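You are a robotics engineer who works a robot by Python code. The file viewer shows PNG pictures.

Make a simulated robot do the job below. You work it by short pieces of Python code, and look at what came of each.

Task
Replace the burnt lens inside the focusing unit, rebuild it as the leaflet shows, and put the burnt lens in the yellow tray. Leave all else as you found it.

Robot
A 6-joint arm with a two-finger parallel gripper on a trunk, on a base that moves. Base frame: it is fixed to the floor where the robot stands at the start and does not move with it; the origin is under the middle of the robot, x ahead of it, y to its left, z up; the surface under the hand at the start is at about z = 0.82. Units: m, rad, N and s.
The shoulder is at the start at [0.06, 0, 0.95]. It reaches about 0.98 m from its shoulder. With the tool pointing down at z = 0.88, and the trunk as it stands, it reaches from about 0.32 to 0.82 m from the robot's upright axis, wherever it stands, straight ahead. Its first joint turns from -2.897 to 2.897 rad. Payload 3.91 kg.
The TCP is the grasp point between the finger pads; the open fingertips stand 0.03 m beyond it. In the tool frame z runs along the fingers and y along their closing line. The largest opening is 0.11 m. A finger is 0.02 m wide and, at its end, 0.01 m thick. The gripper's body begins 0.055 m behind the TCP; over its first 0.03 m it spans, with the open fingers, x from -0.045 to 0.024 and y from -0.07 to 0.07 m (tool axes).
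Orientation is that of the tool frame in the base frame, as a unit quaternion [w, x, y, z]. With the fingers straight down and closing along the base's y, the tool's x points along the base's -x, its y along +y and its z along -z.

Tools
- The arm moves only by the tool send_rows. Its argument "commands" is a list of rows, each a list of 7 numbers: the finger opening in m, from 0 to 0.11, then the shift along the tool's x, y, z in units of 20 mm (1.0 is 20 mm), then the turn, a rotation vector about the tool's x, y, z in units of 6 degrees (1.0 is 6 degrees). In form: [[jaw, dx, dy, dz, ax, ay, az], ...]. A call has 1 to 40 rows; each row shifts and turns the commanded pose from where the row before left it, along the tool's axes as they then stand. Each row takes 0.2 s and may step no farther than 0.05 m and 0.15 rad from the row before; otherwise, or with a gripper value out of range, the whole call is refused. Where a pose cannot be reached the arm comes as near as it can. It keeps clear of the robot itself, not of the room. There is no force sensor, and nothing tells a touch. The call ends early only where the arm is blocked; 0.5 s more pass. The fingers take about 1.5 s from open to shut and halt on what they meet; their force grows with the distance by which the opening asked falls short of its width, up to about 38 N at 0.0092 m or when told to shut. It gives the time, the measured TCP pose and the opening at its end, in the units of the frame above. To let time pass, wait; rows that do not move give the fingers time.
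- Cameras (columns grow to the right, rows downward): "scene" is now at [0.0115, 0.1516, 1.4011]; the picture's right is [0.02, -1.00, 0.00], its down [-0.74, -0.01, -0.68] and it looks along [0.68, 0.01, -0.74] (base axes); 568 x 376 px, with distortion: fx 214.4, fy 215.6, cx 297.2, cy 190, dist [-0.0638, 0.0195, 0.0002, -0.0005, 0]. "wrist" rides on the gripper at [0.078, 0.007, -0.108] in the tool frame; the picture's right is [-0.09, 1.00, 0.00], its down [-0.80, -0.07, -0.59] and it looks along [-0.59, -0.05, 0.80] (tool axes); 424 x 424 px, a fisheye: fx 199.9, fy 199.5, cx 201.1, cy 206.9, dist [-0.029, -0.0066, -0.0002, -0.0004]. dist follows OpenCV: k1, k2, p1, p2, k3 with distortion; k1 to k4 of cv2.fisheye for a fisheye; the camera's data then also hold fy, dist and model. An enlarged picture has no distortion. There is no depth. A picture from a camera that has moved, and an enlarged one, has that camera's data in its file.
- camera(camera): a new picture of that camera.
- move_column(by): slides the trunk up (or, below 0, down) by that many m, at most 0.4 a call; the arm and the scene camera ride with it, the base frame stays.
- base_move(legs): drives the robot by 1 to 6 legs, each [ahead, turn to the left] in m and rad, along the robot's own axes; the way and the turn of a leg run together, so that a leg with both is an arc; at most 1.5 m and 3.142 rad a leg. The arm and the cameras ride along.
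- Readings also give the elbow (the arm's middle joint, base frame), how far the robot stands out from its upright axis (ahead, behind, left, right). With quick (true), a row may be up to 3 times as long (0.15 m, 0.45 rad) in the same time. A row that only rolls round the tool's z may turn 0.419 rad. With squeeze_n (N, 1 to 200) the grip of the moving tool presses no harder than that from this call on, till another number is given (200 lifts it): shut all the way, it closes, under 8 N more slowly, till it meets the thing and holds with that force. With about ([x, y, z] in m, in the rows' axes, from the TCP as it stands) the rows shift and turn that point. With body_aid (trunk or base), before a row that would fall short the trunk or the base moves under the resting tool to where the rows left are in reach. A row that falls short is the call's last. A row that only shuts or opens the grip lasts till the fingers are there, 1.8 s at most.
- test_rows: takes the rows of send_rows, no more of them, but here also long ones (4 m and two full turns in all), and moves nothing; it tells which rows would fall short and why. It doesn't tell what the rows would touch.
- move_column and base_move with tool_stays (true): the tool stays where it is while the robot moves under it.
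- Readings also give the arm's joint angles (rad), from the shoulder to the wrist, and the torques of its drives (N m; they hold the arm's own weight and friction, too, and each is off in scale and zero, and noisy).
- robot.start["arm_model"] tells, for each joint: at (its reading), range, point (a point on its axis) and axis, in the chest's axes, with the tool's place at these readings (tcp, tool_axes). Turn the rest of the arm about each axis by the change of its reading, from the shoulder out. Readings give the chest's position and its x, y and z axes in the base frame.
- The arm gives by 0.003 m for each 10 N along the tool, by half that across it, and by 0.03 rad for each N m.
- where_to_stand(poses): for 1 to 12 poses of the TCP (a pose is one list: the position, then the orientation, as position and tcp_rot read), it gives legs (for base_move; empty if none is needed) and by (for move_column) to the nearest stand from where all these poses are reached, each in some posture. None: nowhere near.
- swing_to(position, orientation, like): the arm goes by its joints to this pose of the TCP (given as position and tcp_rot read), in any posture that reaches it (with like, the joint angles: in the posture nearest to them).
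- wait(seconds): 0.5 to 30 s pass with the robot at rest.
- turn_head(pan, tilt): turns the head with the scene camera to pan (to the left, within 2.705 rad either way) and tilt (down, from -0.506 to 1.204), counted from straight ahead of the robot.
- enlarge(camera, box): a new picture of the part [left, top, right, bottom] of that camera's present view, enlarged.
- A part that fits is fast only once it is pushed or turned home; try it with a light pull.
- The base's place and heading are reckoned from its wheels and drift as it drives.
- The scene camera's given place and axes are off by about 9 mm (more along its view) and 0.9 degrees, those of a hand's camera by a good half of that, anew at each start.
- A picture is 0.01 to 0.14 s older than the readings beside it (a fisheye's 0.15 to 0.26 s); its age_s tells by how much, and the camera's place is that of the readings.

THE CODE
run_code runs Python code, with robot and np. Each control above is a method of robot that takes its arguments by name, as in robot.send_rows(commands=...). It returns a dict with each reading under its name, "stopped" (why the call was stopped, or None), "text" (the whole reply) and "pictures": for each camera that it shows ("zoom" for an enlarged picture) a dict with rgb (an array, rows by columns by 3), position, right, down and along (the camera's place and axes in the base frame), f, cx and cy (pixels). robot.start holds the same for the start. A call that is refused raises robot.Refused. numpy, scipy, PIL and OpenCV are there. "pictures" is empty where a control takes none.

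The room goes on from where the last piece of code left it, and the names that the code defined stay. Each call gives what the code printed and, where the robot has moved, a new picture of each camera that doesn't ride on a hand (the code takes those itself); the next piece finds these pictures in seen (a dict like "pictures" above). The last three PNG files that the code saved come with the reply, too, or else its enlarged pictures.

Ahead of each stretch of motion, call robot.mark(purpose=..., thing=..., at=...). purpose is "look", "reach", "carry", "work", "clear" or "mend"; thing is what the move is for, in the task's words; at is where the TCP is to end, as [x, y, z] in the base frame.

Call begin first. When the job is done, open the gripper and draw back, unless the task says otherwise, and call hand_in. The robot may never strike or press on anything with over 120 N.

Request:
begin()

```text
The code runs in /workdir/runs/start0.
t: 0.0
position: [0.4306, 0.2071, 1.1494]
tcp_rot: [0.0, 0.001, 1.0, 0.0]
opening: 0.1101
joint angles: [-0.51, 0.038, 0.0, 1.614, 0.0, 1.489, 0.51]
joint torques: [-1.94, -9.77, -0.83, -8.97, 0.12, -0.06, 0.1]
elbow: [0.1064, 0.0257, 1.3461]
trunk travel left (down, up): [-0.375, 0.235]
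robot x, y, heading: [0.0001, -0.0004, -0.001]
stands out: [0.484, 0.26, 0.277, 0.263]
chest position: [0.0001, 0.0007, 0.9494]
chest axes: [[1.0, 0.0, -0.0001], [0.0, 1.0, 0.0], [0.0001, 0.0, 1.0]]
head pan, tilt: [0.017, 0.827]
at 0 s; pictures: scene
```

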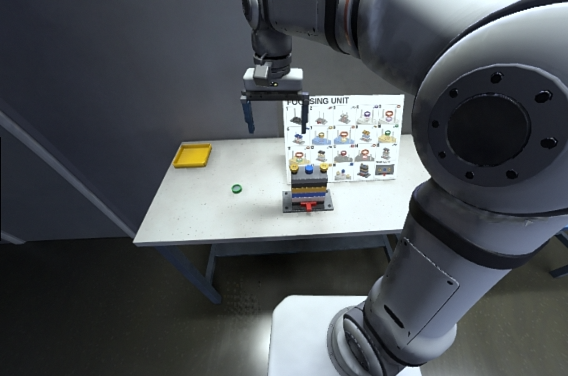

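```python
from PIL import Image
import json
print({k:v for k,v in robot.start.items() if k not in ('pictures','text')})
def save(p,name,scale=1):
    im=Image.fromarray(np.asarray(p['rgb']).astype(np.uint8))
    if scale!=1: im=im.resize((int(im.width*scale),int(im.height*scale)),Image.LANCZOS)
    im.save(name)
r=robot.enlarge(camera='scene',box=[278,88,412,188])
p=r['pictures']['zoom']; print({k:v for k,v in p.items() if k!='rgb'}, p['rgb'].shape)
save(p,'leaf.png')
r=robot.enlarge(camera='scene',box=[270,150,350,220])
p=r['pictures']['zoom']; save(p,'unit.png')
r=robot.camera(camera='wrist'); save(r['pictures']['wrist'],'wrist.png',2)
print({k:v for k,v in r['pictures']['wrist'].items() if k!='rgb'})
```

```text
{'stopped': None, 't': 0.0, 'position': [0.4306, 0.2071, 1.1494], 'tcp_rot': [0.0, 0.001, 1.0, 0.0], 'opening': 0.1101, 'joint angles': [-0.51, 0.038, 0.0, 1.614, 0.0, 1.489, 0.51], 'joint torques': [-1.94, -9.77, -0.83, -8.97, 0.12, -0.06, 0.1], 'elbow': [0.1064, 0.0257, 1.3461], 'trunk travel left (down, up)': [-0.375, 0.235], 'robot x, y, heading': [0.0001, -0.0004, -0.001], 'stands out': [0.484, 0.26, 0.277, 0.263], 'chest position': [0.0001, 0.0007, 0.9494], 'chest axes': [[1.0, 0.0, -0.0001], [0.0, 1.0, 0.0], [0.0001, 0.0, 1.0]], 'head pan, tilt': [0.017, 0.827], 'arm_model': {'at': [-0.50876, 0.0384, 0.0, 1.61478, 0.0, 1.48824, 0.50894], 'range': [[-2.86234, 2.86234], [-1.46608, 2.05949], [0.0, 0.0], [0.03491, 2.56563], [-2.86234, 2.86234], [-2.00713, 2.00713], [-3.00197, 3.00197]], 'point': [[0.06, 0.0, -0.1598], [0.0599, 0.0, 0.0002], [0.064, 0.0022, 0.1201], [0.1063, 0.0258, 0.3984], [0.2121, 0.0848, 0.4263], [0.4311, 0.207, 0.4056], [0.4311, 0.207, 0.3356]], 'axis': [[0.0001, 0.0, -1.0], [-0.4872, 0.8733, 0.0], [0.0, 0.0, 0.0], [-0.4872, 0.8733, 0.0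], [0.8703, 0.4855, -0.0823], [-0.4872, 0.8733, -0.0001], [0.0001, 0.0, -1.0]], 'slides': [False, False, False, False, False, False, False], 'tcp': [0.4311, 0.207, 0.2006], 'tool_axes': [[-1.0, 0.0, -0.0001], [0.0, 1.0, 0.0], [0.0001, 0.0, -1.0]]}}
{'position': array([0.0115, 0.1516, 1.4011]), 'right': array([ 0.0172, -0.9999,  0.    ]), 'down': array([-0.7359, -0.0127, -0.677 ]), 'along': array([ 0.6769,  0.0116, -0.736 ]), 'f': 787.0, 'cx': 102.3, 'cy': 383.8, 'age_s': 0.026} (377, 568, 3)
{'position': array([0.3536, 0.2136, 1.2563]), 'right': array([ 8.740e-02,  9.962e-01, -2.000e-04]), 'down': array([ 0.8013, -0.0701,  0.5942]), 'along': array([ 0.5919, -0.0521, -0.8043]), 'f': 199.9, 'cx': 201.1, 'cy': 206.9, 'fy': 199.5, 'dist': array([-0.029 , -0.0066, -0.0002, -0.0004]), 'model': 'fisheye', 'age_s': 0.191}
at 0 s; pictures: leaf.png, unit.png, wrist.png
```

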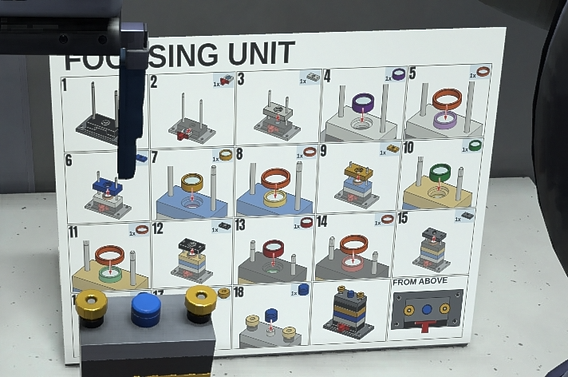

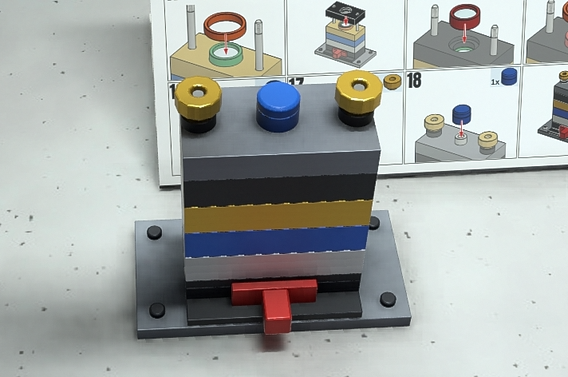

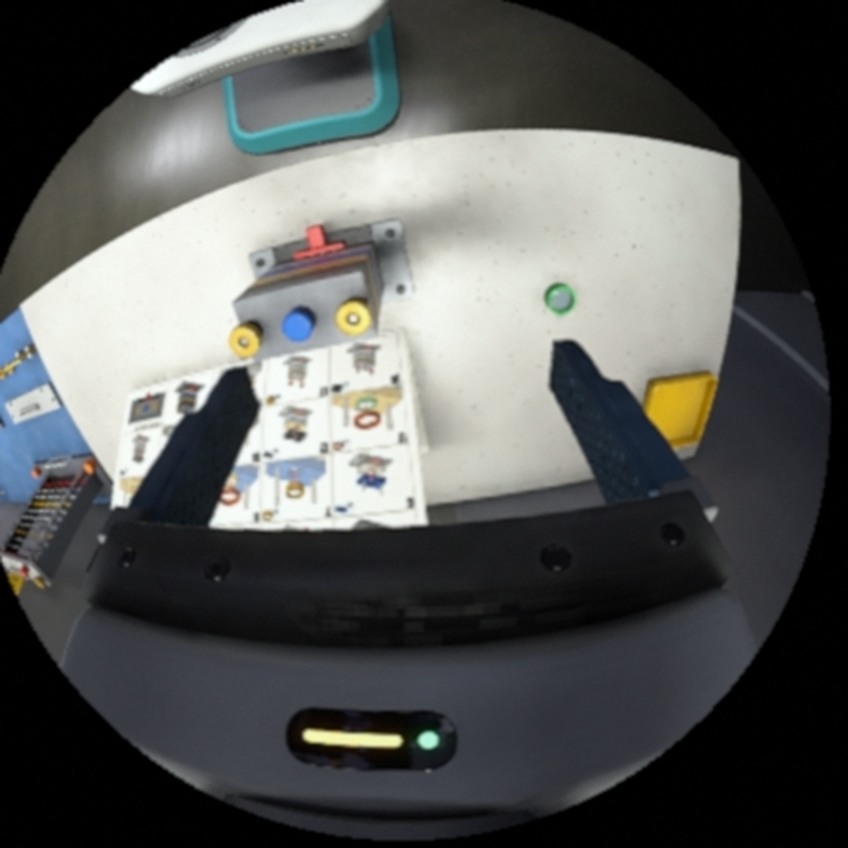

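```python
def zoom(cam,box,name=None,scale=2):
    r=robot.enlarge(camera=cam,box=box); p=r['pictures']['zoom']
    if name: save(p,name,scale)
    return p
zoom('scene',[282,100,347,143],'a.png')
zoom('scene',[342,100,407,143],'b.png')
p=zoom('scene',[282,138,347,181],'c.png')
```

```text
at 0 s; pictures: a.png, b.png, c.png
```

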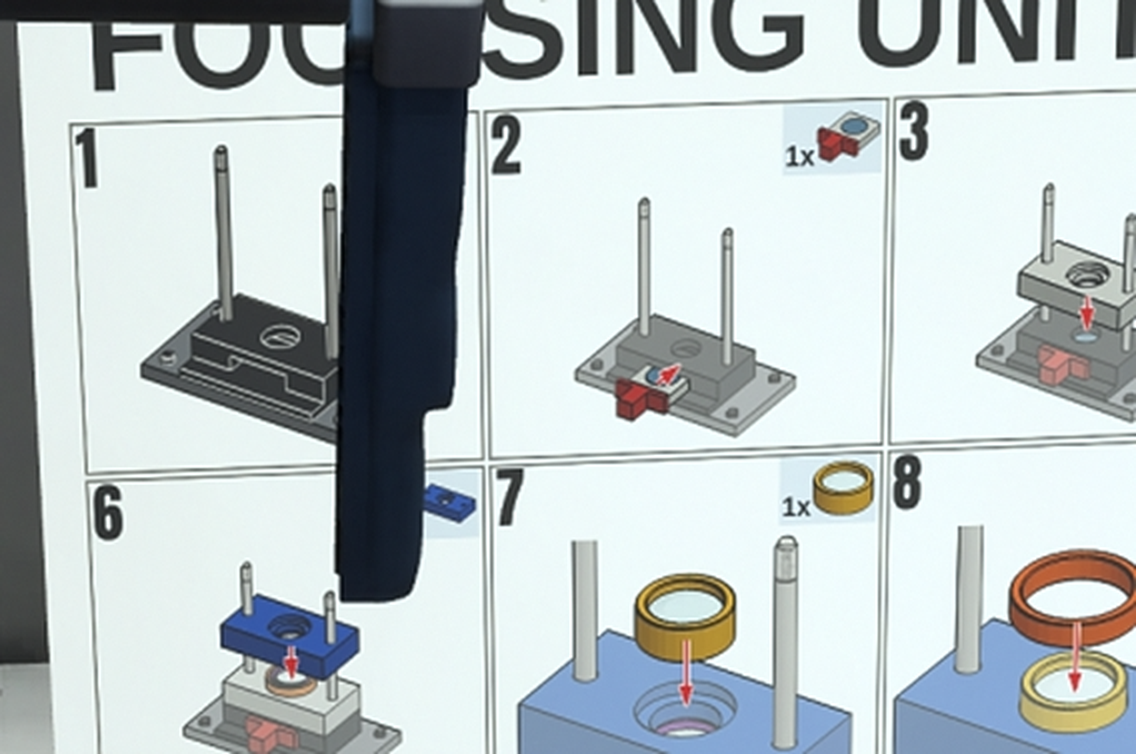

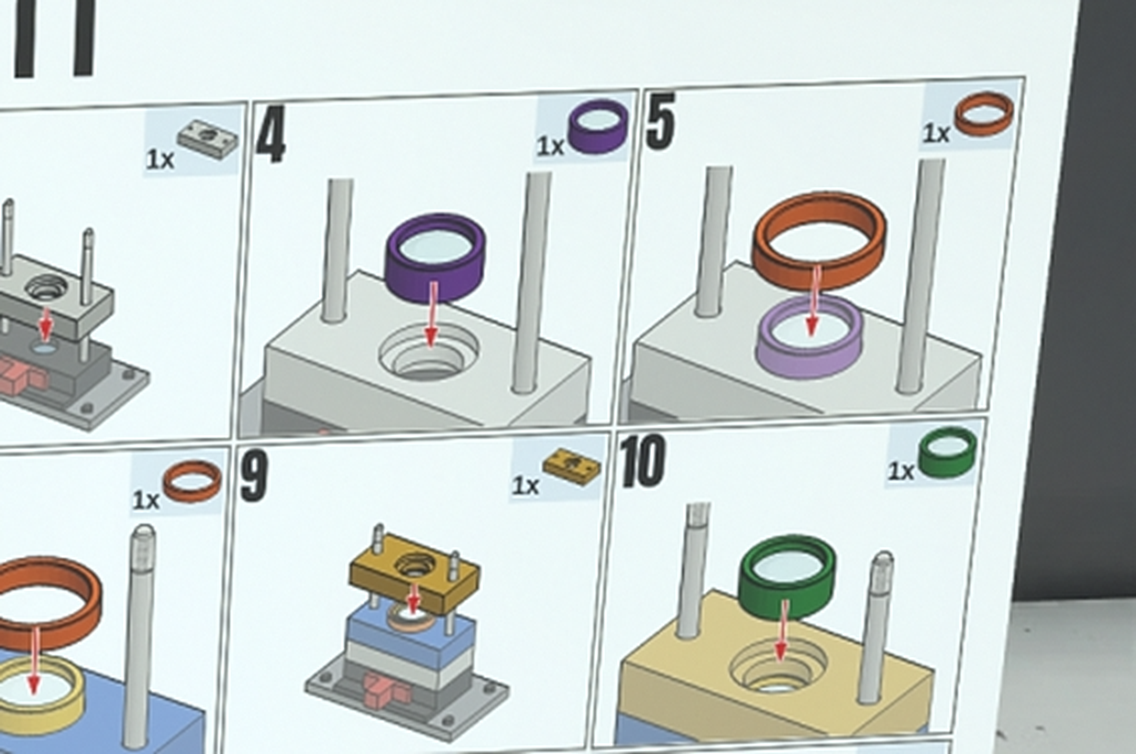

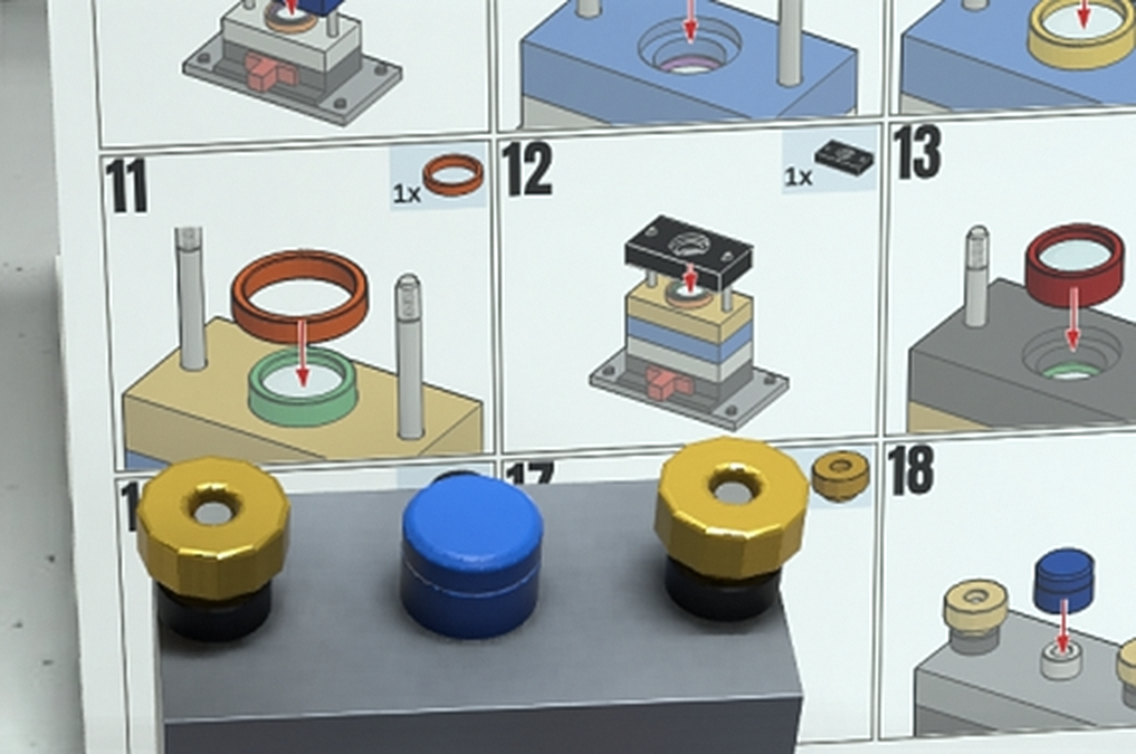

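```python
zoom('scene',[338,140,403,183],'a.png')
zoom('scene',[215,174,260,204],'b.png')
p=zoom('scene',[160,130,230,177],'c.png')
```

```text
at 0 s; pictures: a.png, b.png, c.png
```

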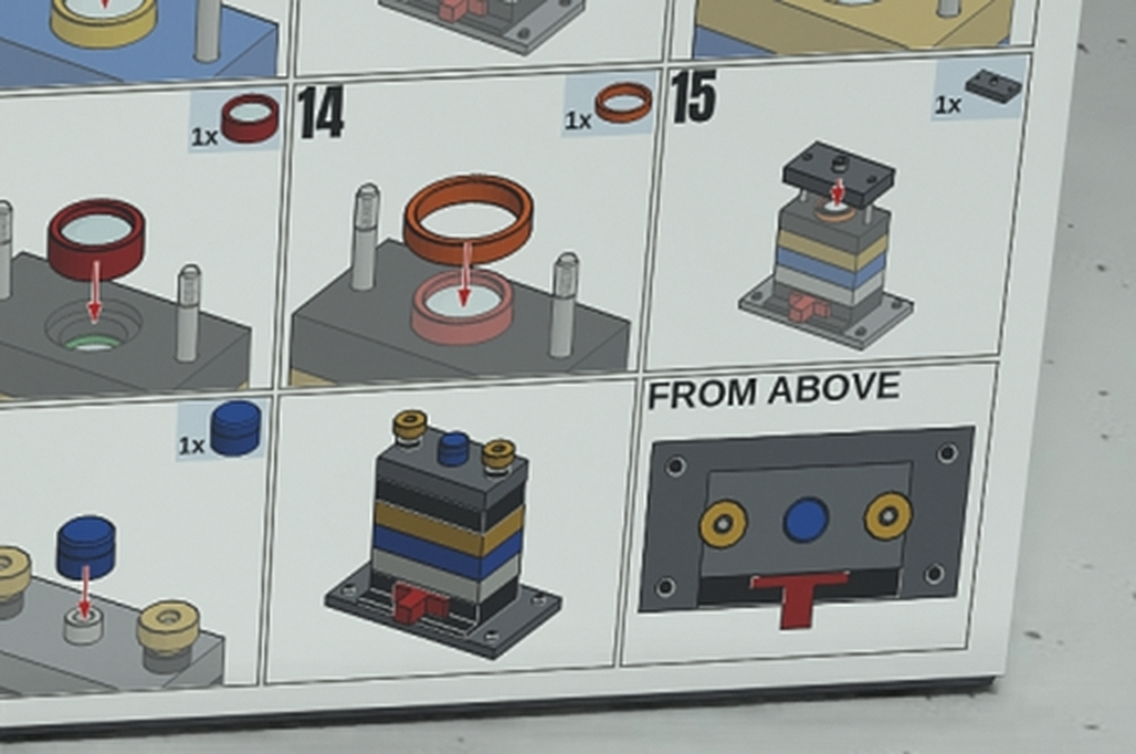

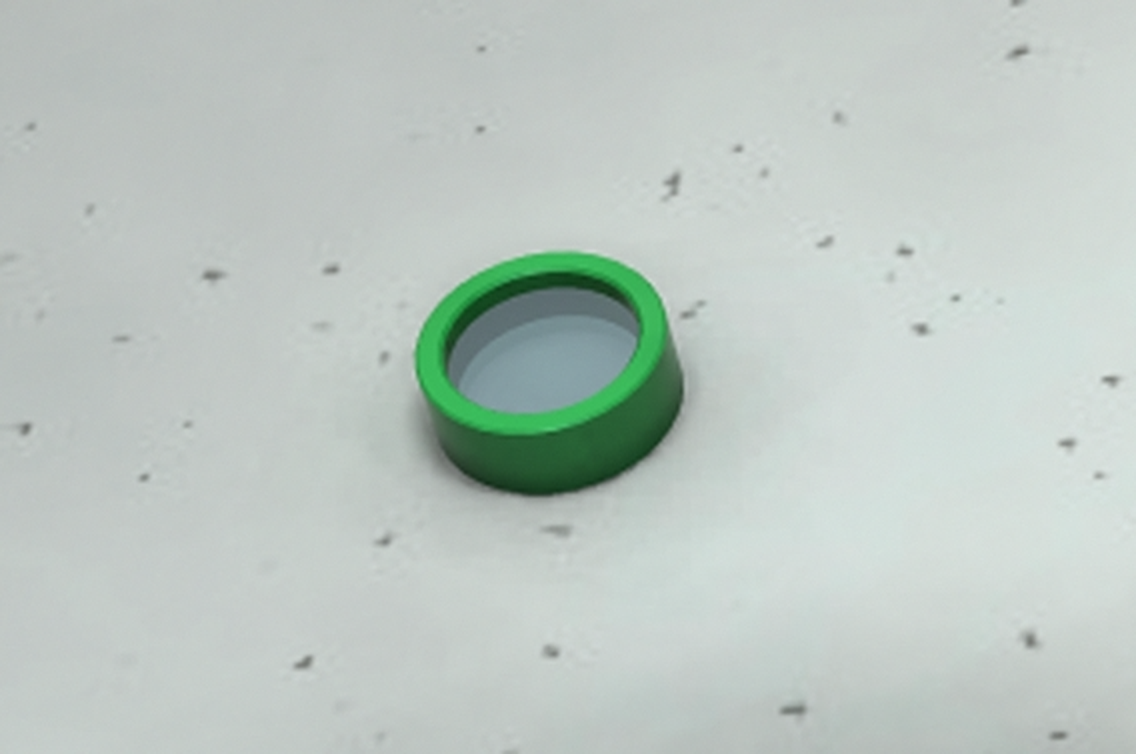

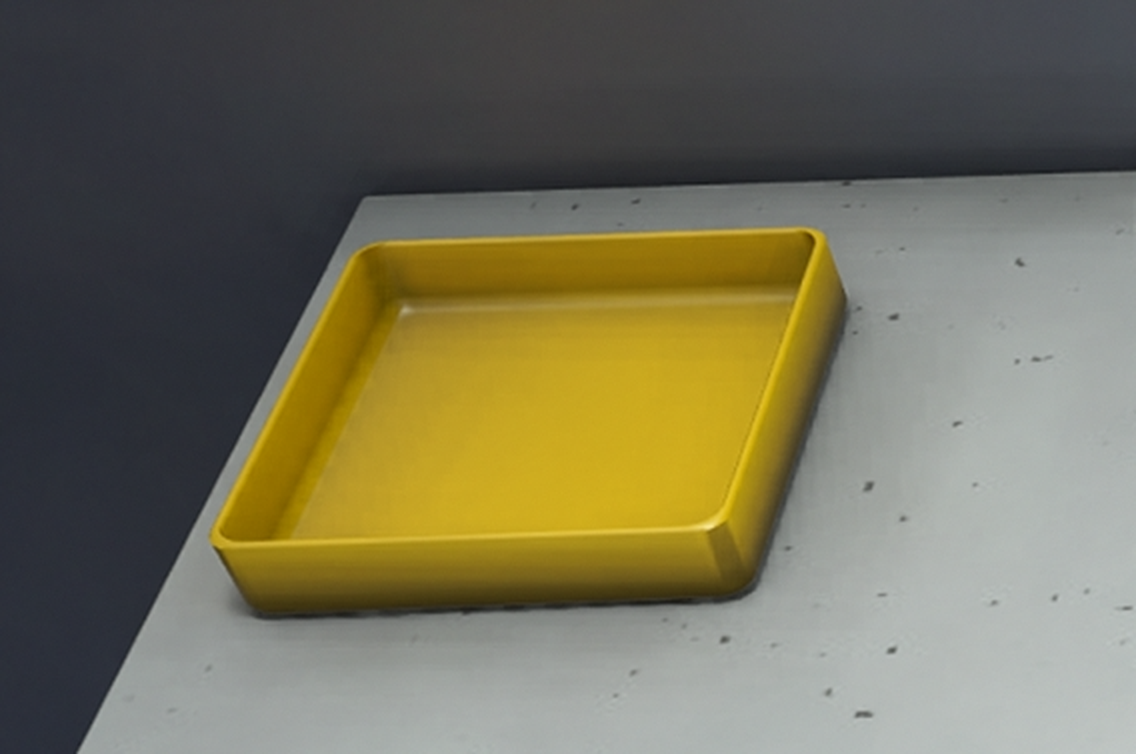

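```python
import cv2
from scipy.spatial.transform import Rotation as Rot
def ray(p,u,v):
    if p.get('model')=='fisheye':
        K=np.array([[p['f'],0,p['cx']],[0,p['fy'],p['cy']],[0,0,1.]])
        x,y=cv2.fisheye.undistortPoints(np.array([[[u,v]]],float),K,np.array(p['dist'],float))[0,0]
    elif 'dist' in p:
        K=np.array([[p['f'],0,p['cx']],[0,p['fy'],p['cy']],[0,0,1.]])
        x,y=cv2.undistortPoints(np.array([[[u,v]]],float),K,np.array(p['dist'],float))[0,0]
    else:
        x=(u-p['cx'])/p['f']; y=(v-p['cy'])/p.get('fy',p['f'])
    d=x*np.array(p['right'])+y*np.array(p['down'])+np.array(p['along'])
    return np.array(p['position'],float), d/np.linalg.norm(d)
def onz(p,u,v,z):
    o,d=ray(p,u,v); return o+d*(z-o[2])/d[2]
def tri(rays):
    A=np.zeros((3,3)); b=np.zeros(3)
    for o,d in rays:
        M=np.eye(3)-np.outer(d,d); A+=M; b+=M@o
    x=np.linalg.solve(A,b)
    return x,[np.linalg.norm(np.cross(x-o,d)) for o,d in rays]
def proj(p,X):
    v=np.array(X)-np.array(p['position']); z=v@p['along']
    return np.array([p['cx']+p['f']*(v@p['right'])/z, p['cy']+p.get('fy',p['f'])*(v@p['down'])/z])
S0=zoom('scene',[264,158,354,218],'a.png')
W0=zoom('wrist',[105,95,215,205],'b.png')
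print({k:v for k,v in S0.items() if k!='rgb'},S0['rgb'].shape)
print({k:v for k,v in W0.items() if k!='rgb'},W0['rgb'].shape)
SG0=zoom('scene',[230,80,325,143],'c.png')
print({k:v for k,v in SG0.items() if k!='rgb'},SG0['rgb'].shape)
```

```text
{'position': array([0.0115, 0.1516, 1.4011]), 'right': array([ 0.0172, -0.9999,  0.    ]), 'down': array([-0.7359, -0.0127, -0.677 ]), 'along': array([ 0.6769,  0.0116, -0.736 ]), 'f': 1344.9, 'cx': 209.1, 'cy': 201.0, 'age_s': 0.026} (377, 568, 3)
{'position': array([0.3536, 0.2136, 1.2563]), 'right': array([ 8.740e-02,  9.962e-01, -2.000e-04]), 'down': array([ 0.8013, -0.0701,  0.5942]), 'along': array([ 0.5919, -0.0521, -0.8043]), 'f': 604.3, 'cx': 372.2, 'cy': 429.5, 'age_s': 0.191} (424, 424, 3)
{'position': array([0.0115, 0.1516, 1.4011]), 'right': array([ 0.0172, -0.9999,  0.    ]), 'down': array([-0.7359, -0.0127, -0.677 ]), 'along': array([ 0.6769,  0.0116, -0.736 ]), 'f': 1245.1, 'cx': 400.8, 'cy': 649.0, 'age_s': 0.026} (377, 568, 3)
at 0 s; pictures: a.png, b.png, c.png
```

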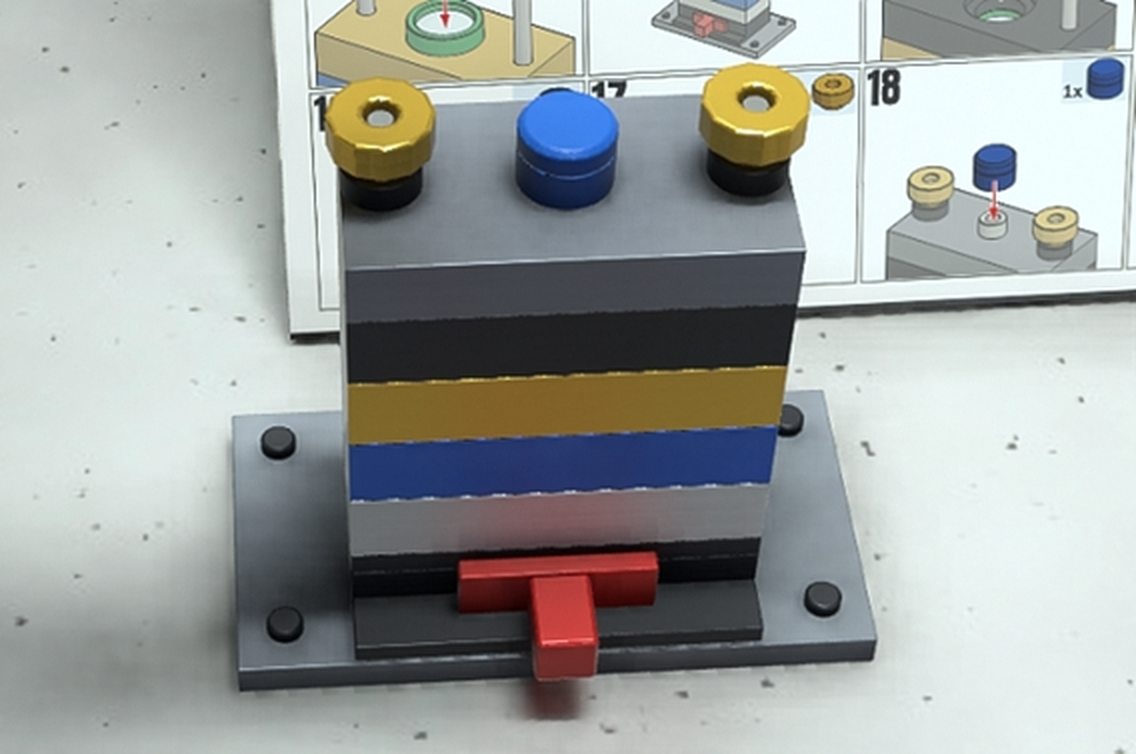

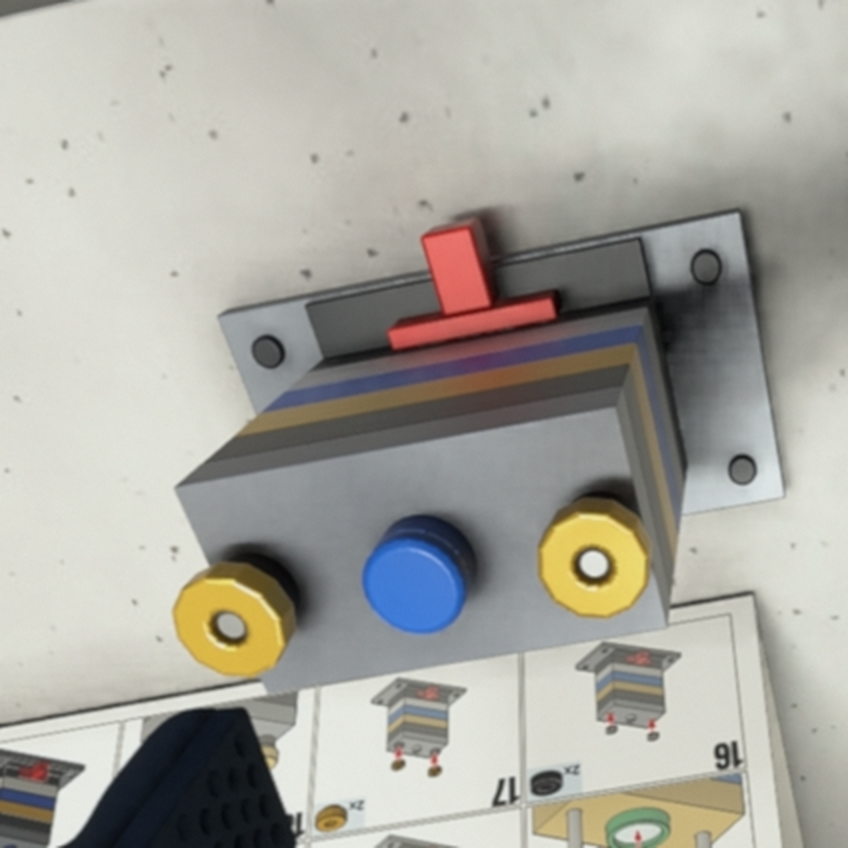

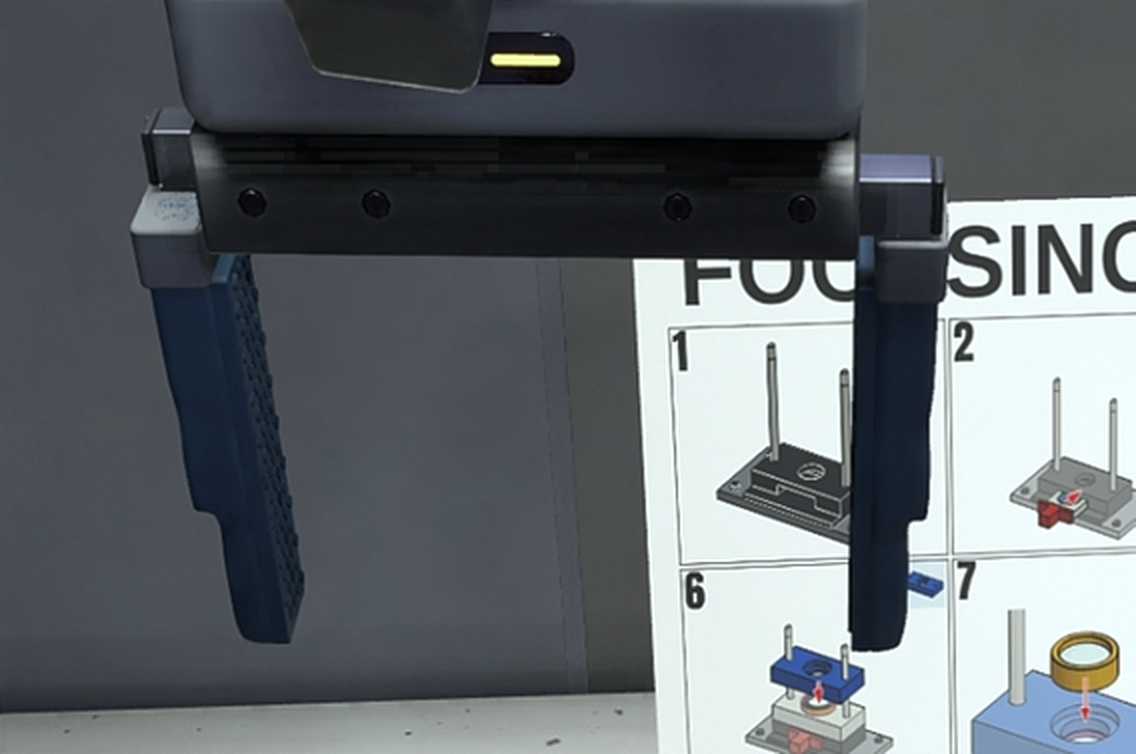

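```python
np.set_printoptions(precision=4,suppress=True,linewidth=150)
def h(u,v,s=2): return ((u+.5)/s-.5,(v+.5)/s-.5)
pts={'nutL':((380,110),(594,563)),'nutR':((755,96),(229,626)),'cap':((568,124),(415,583)),
'topFL':((345,267),(617,405)),'topFR':((804,250),(176,488)),
'bFL':((239,671),(741,211)),'bFR':((876,639),(220,316)),'bBL':((232,416),(785,495)),
'boltFL':((285,620),(707,268)),'boltFR':((823,596),(266,352)),'boltBL':((278,438),(742,470)),'leafBL':((290,335),(752,596))}
for k,(a,b) in pts.items():
    x,e=tri([ray(S0,*h(*a)),ray(W0,*h(*b))]); print(k,x,np.array(e))
# fingers predicted
for y in (0.055,-0.055):
    for dx in (-0.01,0.01):
        print(y,dx,proj(SG0,[0.4306+dx,0.2071+y,1.1494-0.03])*2+.5)
WF=zoom('wrist',[70,140,350,300],'a.png')
for y in (0.055,-0.055):
    for dx in (-0.01,0.01):
        print(y,dx,proj(WF,[0.4306+dx,0.2071+y,1.1494-0.03])*2+.5)
print({k:v for k,v in WF.items() if k!='rgb'},WF['rgb'].shape)
W0b=zoom('wrist',[245,114,315,184],'b.png')
Sfull=robot.camera(camera='scene')['pictures']['scene']; save(Sfull,'c.png',2)
```

```text
nutL [0.4529 0.1702 1.0133] [0.0028 0.0028]
nutR [0.462  0.0871 1.0102] [0.0022 0.0022]
cap [0.4576 0.1287 1.0053] [0.0027 0.0027]
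topFL [0.4269 0.1772 0.9914] [0.0026 0.0026]
topFR [0.4375 0.0756 0.9874] [0.0018 0.0018]
bFL [0.4098 0.2051 0.869 ] [0.0025 0.0025]
bFR [0.4252 0.0458 0.8645] [0.002 0.002]
bBL [0.4924 0.212  0.8713] [0.0025 0.0025]
boltFL [0.4232 0.1941 0.8724] [0.0023 0.0023]
boltFR [0.4355 0.0584 0.8688] [0.0016 0.0016]
boltBL [0.4822 0.199  0.8741] [0.0024 0.0024]
leafBL [0.5298 0.1984 0.8637] [0.0022 0.0022]
0.055 -0.01 [271.5133 725.3611]
0.055 0.01 [287.6227 667.4703]
-0.055 -0.01 [835.7131 731.0348]
-0.055 0.01 [836.5198 672.8413]
0.055 -0.01 [540.6878 285.1627]
0.055 0.01 [533.5846 335.5817]
-0.055 -0.01 [224.5315 310.4115]
-0.055 0.01 [240.3846 357.2636]
{'position': array([0.3536, 0.2136, 1.2563]), 'right': array([ 0.0874,  0.9962, -0.0002]), 'down': array([ 0.8013, -0.0701,  0.5942]), 'along': array([ 0.5919, -0.0521, -0.8043]), 'f': 216.5, 'cx': 190.4, 'cy': 188.0, 'age_s': 0.191} (424, 424, 3)
at 0 s; pictures: a.png, b.png, c.png
```

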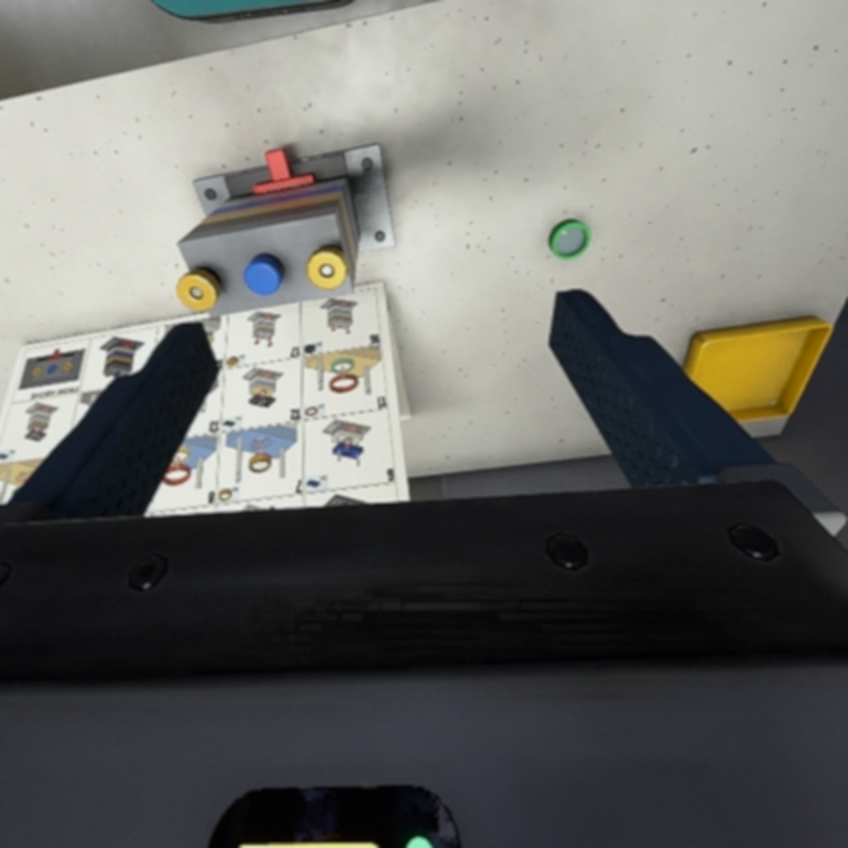

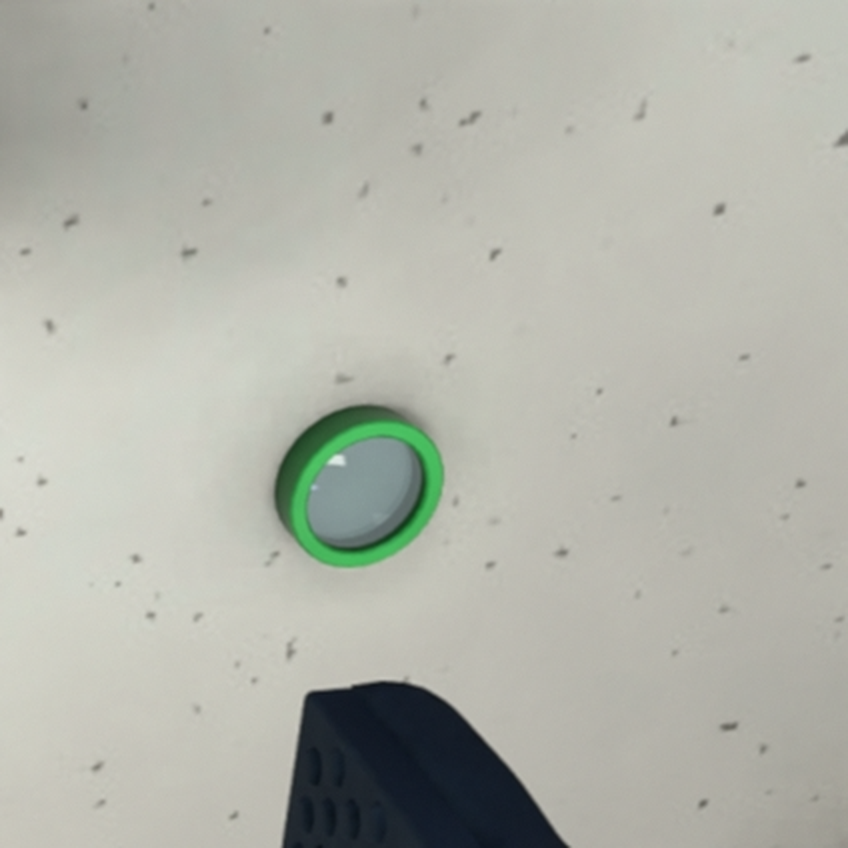

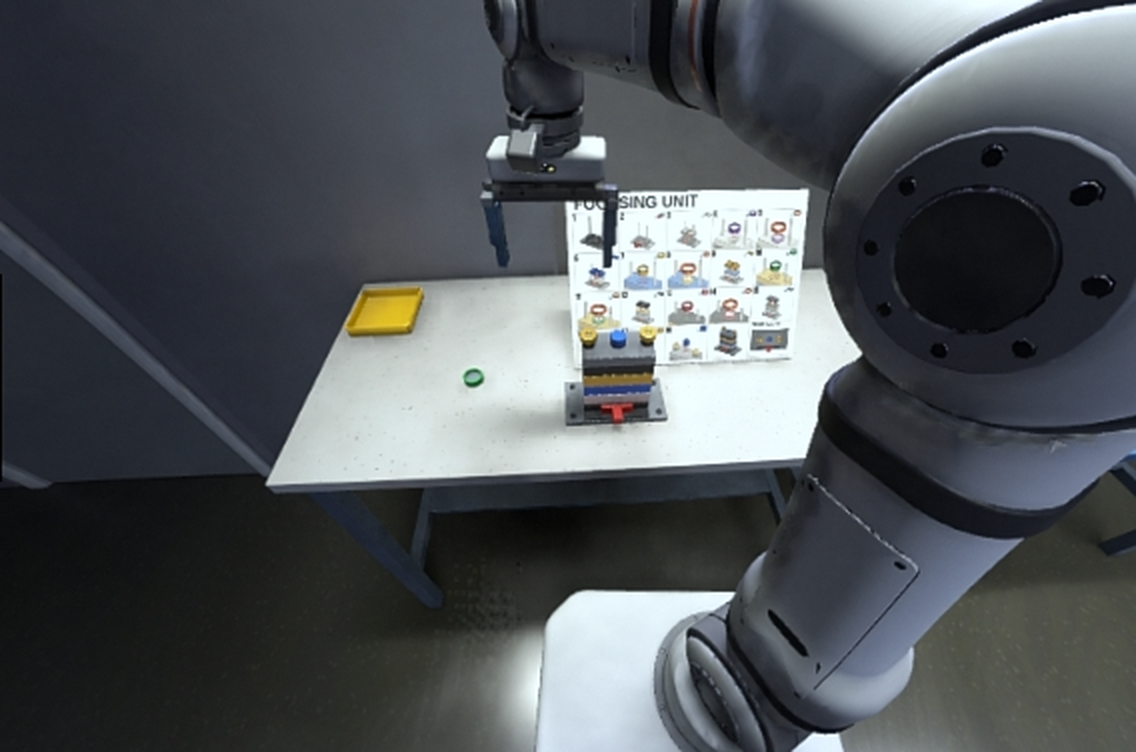

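```python
def gam(p,name,g=0.5,scale=2):
    a=(np.asarray(p['rgb'])/255.)**g
    im=Image.fromarray((a*255).astype(np.uint8)); im=im.resize((im.width*scale,im.height*scale),Image.LANCZOS); im.save(name)
WL=zoom('wrist',[262,160,362,260]); gam(WL,'a.png')
WR=zoom('wrist',[50,170,150,270]); gam(WR,'b.png')
gam(SG0,'c.png')
for p in (WL,WR): print({k:v for k,v in p.items() if k!='rgb'})
for x in (-0.024,):
    for y in (0.07,-0.07): print(proj(SG0,[0.4306+x,0.2071+y,1.1494+0.055])*2+.5)
```

```text
{'position': array([0.3536, 0.2136, 1.2563]), 'right': array([ 0.0874,  0.9962, -0.0002]), 'down': array([ 0.8013, -0.0701,  0.5942]), 'along': array([ 0.5919, -0.0521, -0.8043]), 'f': 523.3, 'cx': -165.3, 'cy': 199.6, 'age_s': 0.191}
{'position': array([0.3536, 0.2136, 1.2563]), 'right': array([ 0.0874,  0.9962, -0.0002]), 'down': array([ 0.8013, -0.0701,  0.5942]), 'along': array([ 0.5919, -0.0521, -0.8043]), 'f': 553.5, 'cx': 568.9, 'cy': 159.7, 'age_s': 0.191}
[ 87.6029 340.2605]
[930.7919 347.2291]
at 0 s; pictures: a.png, b.png, c.png
```

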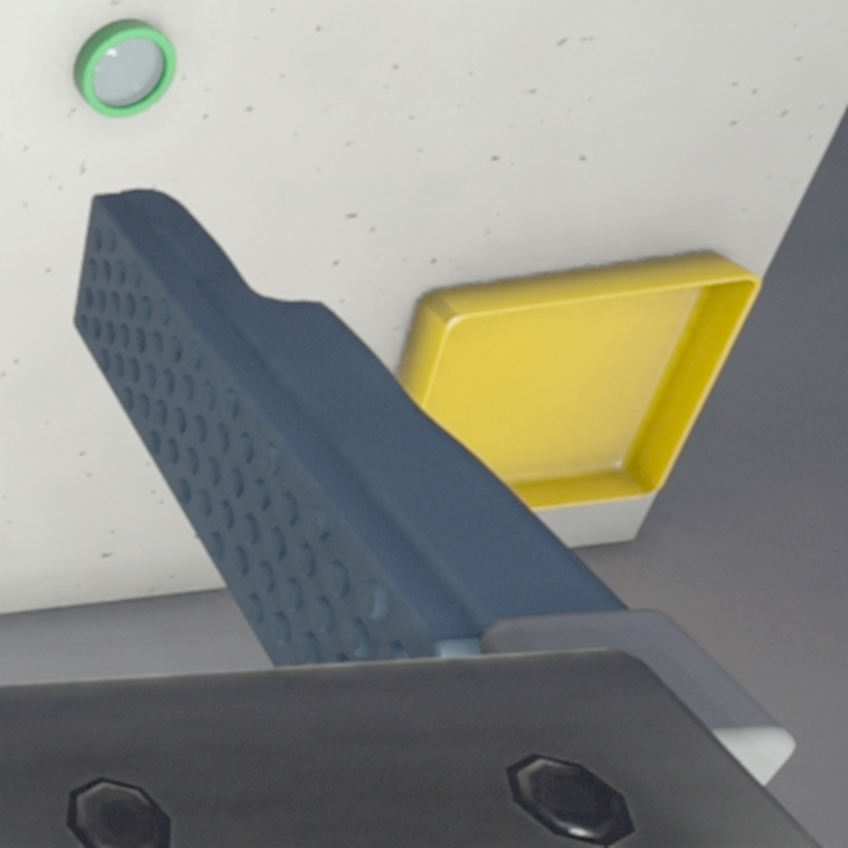

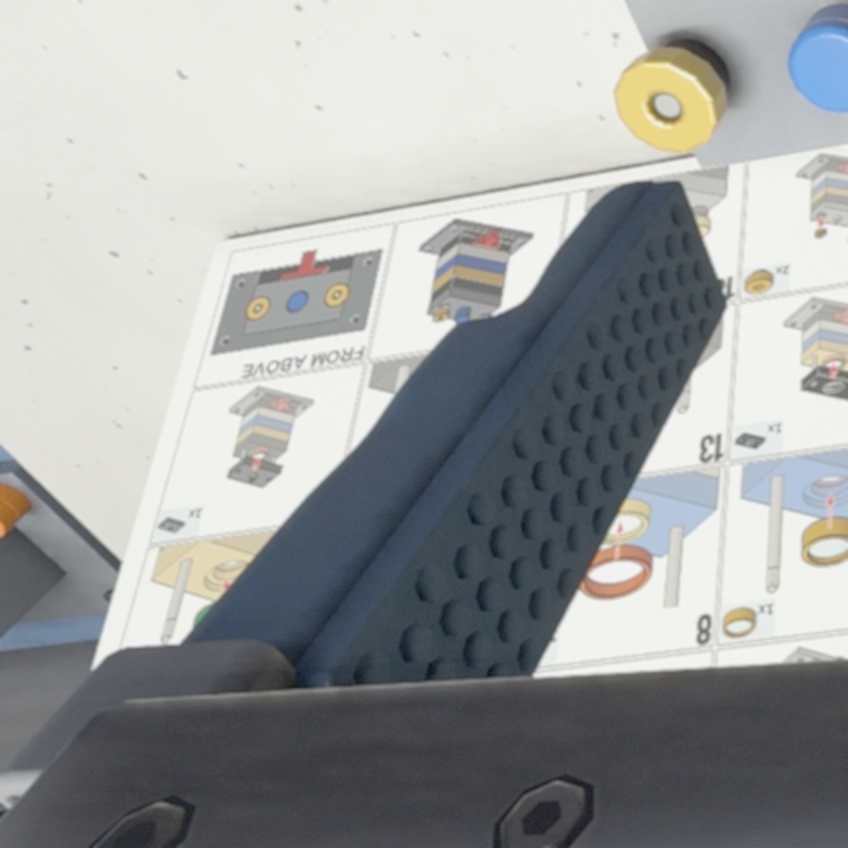

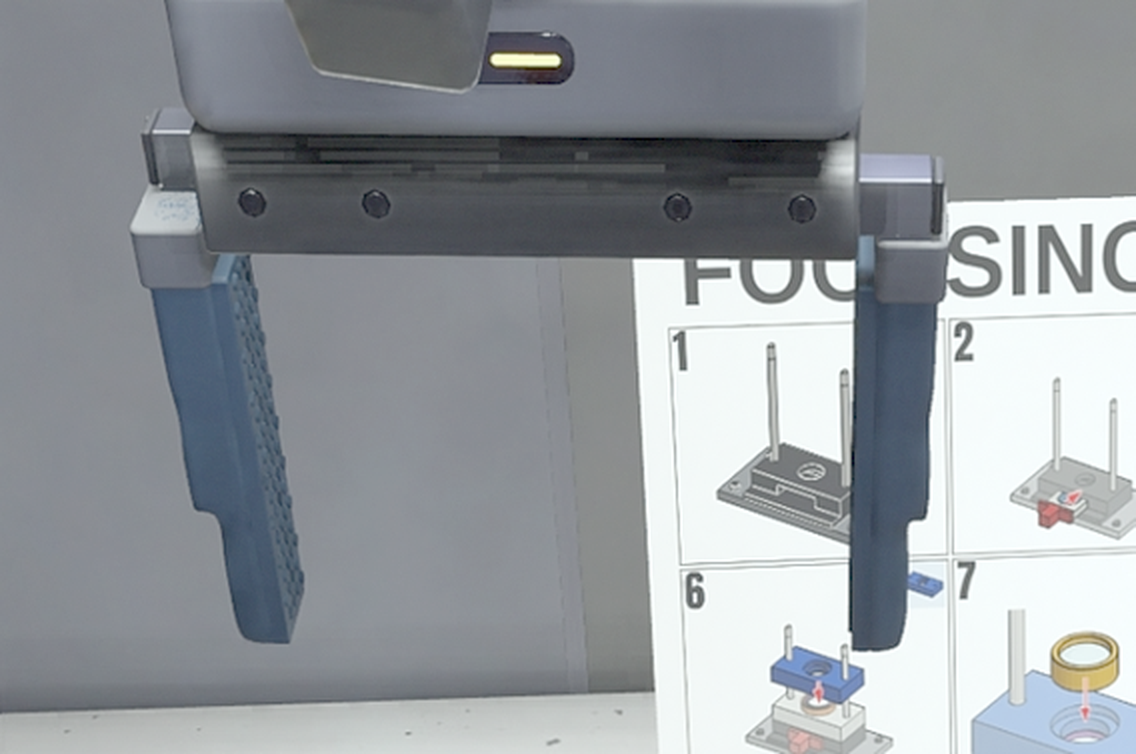

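```python
from scipy.optimize import least_squares
def Rq(q): return Rot.from_quat([q[1],q[2],q[3],q[0]]).as_matrix()
def qR(R):
    q=Rot.from_matrix(R).as_quat(); return [q[3],q[0],q[1],q[2]]
P0=np.array(robot.start['position']); R0=Rq(robot.start['tcp_rot'])
def camR(p): return np.array([p['right'],p['down'],p['along']]).T
Rtc0=R0.T@camR(W0); ttc0=R0.T@(W0['position']-P0)
print(Rtc0,ttc0)
def nrm(p,u,v): # normalised coords
    o,d=ray(p,u,v); c=camR(p).T@d; return c[:2]/c[2]
obs=[(nrm(WL,*h(95,197)),1,1),(nrm(WL,*h(74,322)),-1,1),(nrm(WR,*h(680,183)),1,-1),(nrm(WR,*h(727,297)),-1,-1)]
def res(x):
    out=[]
    for n,sx,sy in obs:
        c=Rtc0.T@(np.array([sx*x[3],sy*0.055,0.03])-x[:3]); out+=list(c[:2]/c[2]-n)
    return np.array(out)*1000
s=least_squares(res,[*ttc0,0.01]); print(s.x,s.fun, 'delta in cam',Rtc0.T@(s.x[:3]-ttc0))
# triangulate the finger corners between both cameras as given
for w,wp,sp in ((WL,(95,197),(290,643)),(WL,(74,322),(304,585)),(WR,(680,183),(853,650))):
    print(tri([ray(w,*h(*wp)),ray(SG0,*h(*sp))]))
```

```text
[[-0.0854 -0.8014 -0.592 ]
 [ 0.9964 -0.0685 -0.0509]
 [ 0.0002 -0.5942  0.8043]] [ 0.077   0.0063 -0.1069]
[ 0.0711  0.007  -0.0902  0.009 ] [-0.0361  3.172   0.3032  0.0026  0.8747 -3.7841 -1.2176  0.511 ] delta in cam [ 0.0011 -0.0052  0.0169]
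(array([0.41  , 0.2551, 1.1456]), [np.float64(0.0023446385858047294), np.float64(0.0023446385858046912)])
(array([0.4251, 0.2542, 1.1484]), [np.float64(0.0021374123626895104), np.float64(0.002137412362689645)])
(array([0.416 , 0.1505, 1.1389]), [np.float64(0.002034264782405446), np.float64(0.002034264782405447)])
at 0 s; pictures: none, as the robot has not moved
```

```python
S1=zoom('scene',[215,174,260,204])   # lens
S2=zoom('scene',[160,130,230,177])   # tray
def ob(p,uv): return nrm(p,*h(*uv))
M={k:(ob(S0,a),ob(W0,b)) for k,(a,b) in pts.items()}
M['lens']=(ob(S1,(542,343)),ob(W0b,(366,493)))
M['sp1']=(ob(S1,(672,183)),ob(W0b,(291,650)))
M['trayFR']=(ob(S2,(712,524)),ob(WL,(453,320)))
M['trayFL']=(ob(S2,(217,542)),ob(WL,(757,280)))
del M['sp1']
Rs0=camR(S0); ts0=np.array(S0['position'])
fs=[(ob(SG0,(290,643)),1,1),(ob(SG0,(304,585)),-1,1),(ob(SG0,(853,650)),1,-1)]
keys=list(M)
X0=np.array([tri([(ts0,(lambda d:d/np.linalg.norm(d))(Rs0@np.r_[M[k][0],1])),(np.array(W0['position']),(lambda d:d/np.linalg.norm(d))(camR(W0)@np.r_[M[k][1],1]))])[0] for k in keys])
def unpack(x):
    Rs=Rs0@Rot.from_rotvec(x[0:3]).as_matrix(); ts=ts0+Rs0@x[3:6]
    Rw=Rtc0@Rot.from_rotvec(x[6:9]).as_matrix(); tw=ttc0+Rtc0@x[9:12]
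    return Rs,ts,Rw,tw,x[12],x[13:].reshape(-1,3)
def pj(R,t,X):
    c=R.T@(X-t); return c[:2]/c[2]
def res(x):
    Rs,ts,Rw,tw,fw,X=unpack(x); o=[]
    o+=list(x[0:3]/0.012)+list(x[3:6]/[0.007,0.007,0.02])+list(x[6:9]/0.007)+list(x[9:12]/[0.004,0.004,0.012])+[(fw-0.0095)/0.001]
    for k,Xi in zip(keys,X):
        o+=list((pj(Rs,ts,Xi)-M[k][0])/0.0006)+list((pj(R0@Rw,P0+R0@tw,Xi)-M[k][1])/0.0015)
    for n,sx,sy in obs: o+=list((pj(Rw,tw,np.array([sx*fw,sy*0.055,0.03]))-n)/0.003)
    for n,sx,sy in fs: o+=list((pj(Rs,ts,P0+R0@np.array([sx*fw,sy*0.055,0.03]))-n)/0.0015)
    D=dict(zip(keys,X))
    for a,b in (('nutL','nutR'),('topFL','topFR'),('bFL','bFR'),('bFL','bBL'),('boltFL','boltFR'),('boltFL','boltBL'),('trayFR','trayFL')): o.append((D[a][2]-D[b][2])/0.0005)
    o.append((D['lens'][2]-0.012-(D['bFL'][2]-0.008))/0.002)
    return np.array(o)
s=least_squares(res,np.r_[np.zeros(12),0.0095,X0.ravel()],x_scale=0.01)
Rs,ts,Rw,tw,fw,X=unpack(s.x); print(s.cost,s.x[:13]); 
for k,Xi in zip(keys,X): print(k,Xi)
print(np.round(s.fun,1))
```

```text
11.095544068599102 [-0.0069  0.0009 -0.0064 -0.0033  0.0118  0.0002  0.0083 -0.0041  0.0018  0.0017 -0.0041  0.0171  0.0091]
nutL [0.4608 0.1714 0.9863]
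nutR [0.4681 0.086  0.9863]
cap [0.4644 0.1286 0.9798]
topFL [0.4341 0.1785 0.9626]
topFR [0.443  0.0739 0.9624]
bFL [0.4154 0.2071 0.8344]
bFR [0.4297 0.0422 0.8344]
bBL [0.5027 0.2146 0.8345]
boltFL [0.4291 0.1958 0.8384]
boltFR [0.4405 0.0553 0.8384]
boltBL [0.4915 0.201  0.8385]
leafBL [0.5403 0.2004 0.8287]
lens [0.5111 0.3779 0.8389]
trayFR [0.6312 0.5327 0.849 ]
trayFL [0.6215 0.6533 0.849 ]
[-0.6  0.1 -0.5 -0.5  1.7  0.   1.2 -0.6  0.3  0.4 -1.   1.4 -0.4 -0.3  0.3 -0.3  0.3 -0.2 -0.  -0.2  0.  -0.6  0.3 -0.6  0.4 -0.2  0.4 -0.2  0.4
  0.4 -0.6  0.4 -0.6 -0.5 -0.3 -0.7 -0.2 -0.1 -0.1 -0.2 -0.   0.2  0.5  0.3  0.5 -0.1 -0.4 -0.2 -0.3  0.5 -0.3  0.7 -0.4  0.2  0.4  0.4  0.3  0.6
 -0.1  0.9 -0.3  0.1  0.2  0.1  0.1  0.3  0.1  0.4  0.1 -0.5 -0.5 -0.6 -0.5 -0.1  0.4  0.3 -0.1  0.4 -1.1 -0.2  0.7 -0.  -0.8  0.1  1.   0.4 -0.
  0.1  0.3  0.1 -0.3 -0.  -0.2 -0.   0.2]
at 0 s; pictures: 019_zoom.png, 020_zoom.png
```

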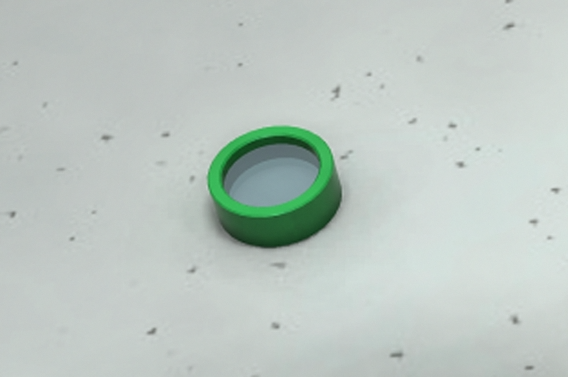

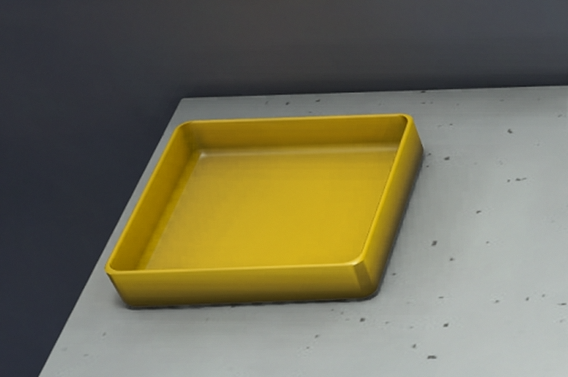

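```python
CAL={'scene':s.x[0:6].copy(),'wrist':s.x[6:12].copy()}
_zoom=zoom
def cpose(p):
    cam='scene' if np.linalg.norm(np.array(p['position'])[:2]-[0.01,0.15])<0.15 else 'wrist'
    c=CAL[cam]; R=camR(p)
    U,_,Vt=np.linalg.svd(R); R=U@Vt
    return R@Rot.from_rotvec(c[:3]).as_matrix(), np.array(p['position'])+R@c[3:]
def cray(p,uv,s=2):
    R,t=cpose(p); d=R@np.r_[nrm(p,*h(*uv,s)),1]; return t,d/np.linalg.norm(d)
def conz(p,uv,z,s=2):
    o,d=cray(p,uv,s); return o+d*(z-o[2])/d[2]
def cproj(p,X,s=2):
    R,t=cpose(p); n=pj(R,t,np.array(X)); return (np.array([p['cx']+p['f']*n[0],p['cy']+p.get('fy',p['f'])*n[1]])+.5)*s-.5
SL=zoom('scene',[278,88,412,188])
A,e=tri([cray(SL,(275,179),1),cray(WR,(615,570))]); print(A,e)
B,e=tri([cray(SL,(186,183),1),cray(WR,(832,540))]); print(B,e)
C=dict(zip(keys,X))['leafBL']; D=conz(SL,(468,345),0.8287,1); print(C,D)
n=np.cross(D-C,A-C); n/=np.linalg.norm(n); print(n)
for uv in ((507,28),(52,45)):
    o,d=cray(SL,uv,1); print(o+d*((C-o)@n)/(d@n))
for uv in ((268,487),(360,284),(800,466)): print('table',conz(Sfull,uv,0.826))
# plate boundaries on the front-left edge
F=dict(zip(keys,X))['topFL']
for uv in ((345,267),(346,322),(348,383),(350,444),(351,501),(353,556),(356,658),(239,690)):
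    o,d=cray(S0,uv); t=(F[0]-o[0])/d[0]; print(uv,o+t*d)
NL=dict(zip(keys,X))['nutL']
print('nut dia',np.linalg.norm(conz(W0,(539,563),NL[2]-.002)-conz(W0,(649,555),NL[2]-.002)))
print('top back',conz(W0,(668,622),F[2]),conz(W0,(267,694),F[2]))
print('lens dia',np.linalg.norm(conz(S1,(416,360),0.839)-conz(S1,(668,325),0.839)))
zoom('scene',[283,158,305,180],'a.png');
```

```text
[0.6399 0.0053 0.9793] [np.float64(0.00020651780349536047), np.float64(0.0002065178034954116)]
[0.6248 0.0885 0.9847] [np.float64(0.0015097390245552339), np.float64(0.0015097390245551693)]
[0.5403 0.2004 0.8287] [ 0.5776 -0.2078  0.8287]
[-0.8758 -0.08    0.476 ]
[ 0.7172 -0.1926  1.0881]
[0.6783 0.2112 1.0845]
table [0.2912 0.6462 0.826 ]
table [0.7998 0.7062 0.826 ]
table [ 0.3487 -0.1566  0.826 ]
(345, 267) [0.4341 0.1785 0.9628]
(346, 322) [0.4341 0.1785 0.9449]
(348, 383) [0.4341 0.1783 0.924 ]
(350, 444) [0.4341 0.1782 0.9022]
(351, 501) [0.4341 0.1782 0.8807]
(353, 556) [0.4341 0.178  0.859 ]
(356, 658) [0.4341 0.1778 0.8158]
(239, 690) [0.4341 0.2097 0.8003]
nut dia 0.02459964930078838
top back [0.4869 0.1832 0.9626] [0.4975 0.0774 0.9626]
lens dia 0.03499140529659017
at 0 s; pictures: a.png
```

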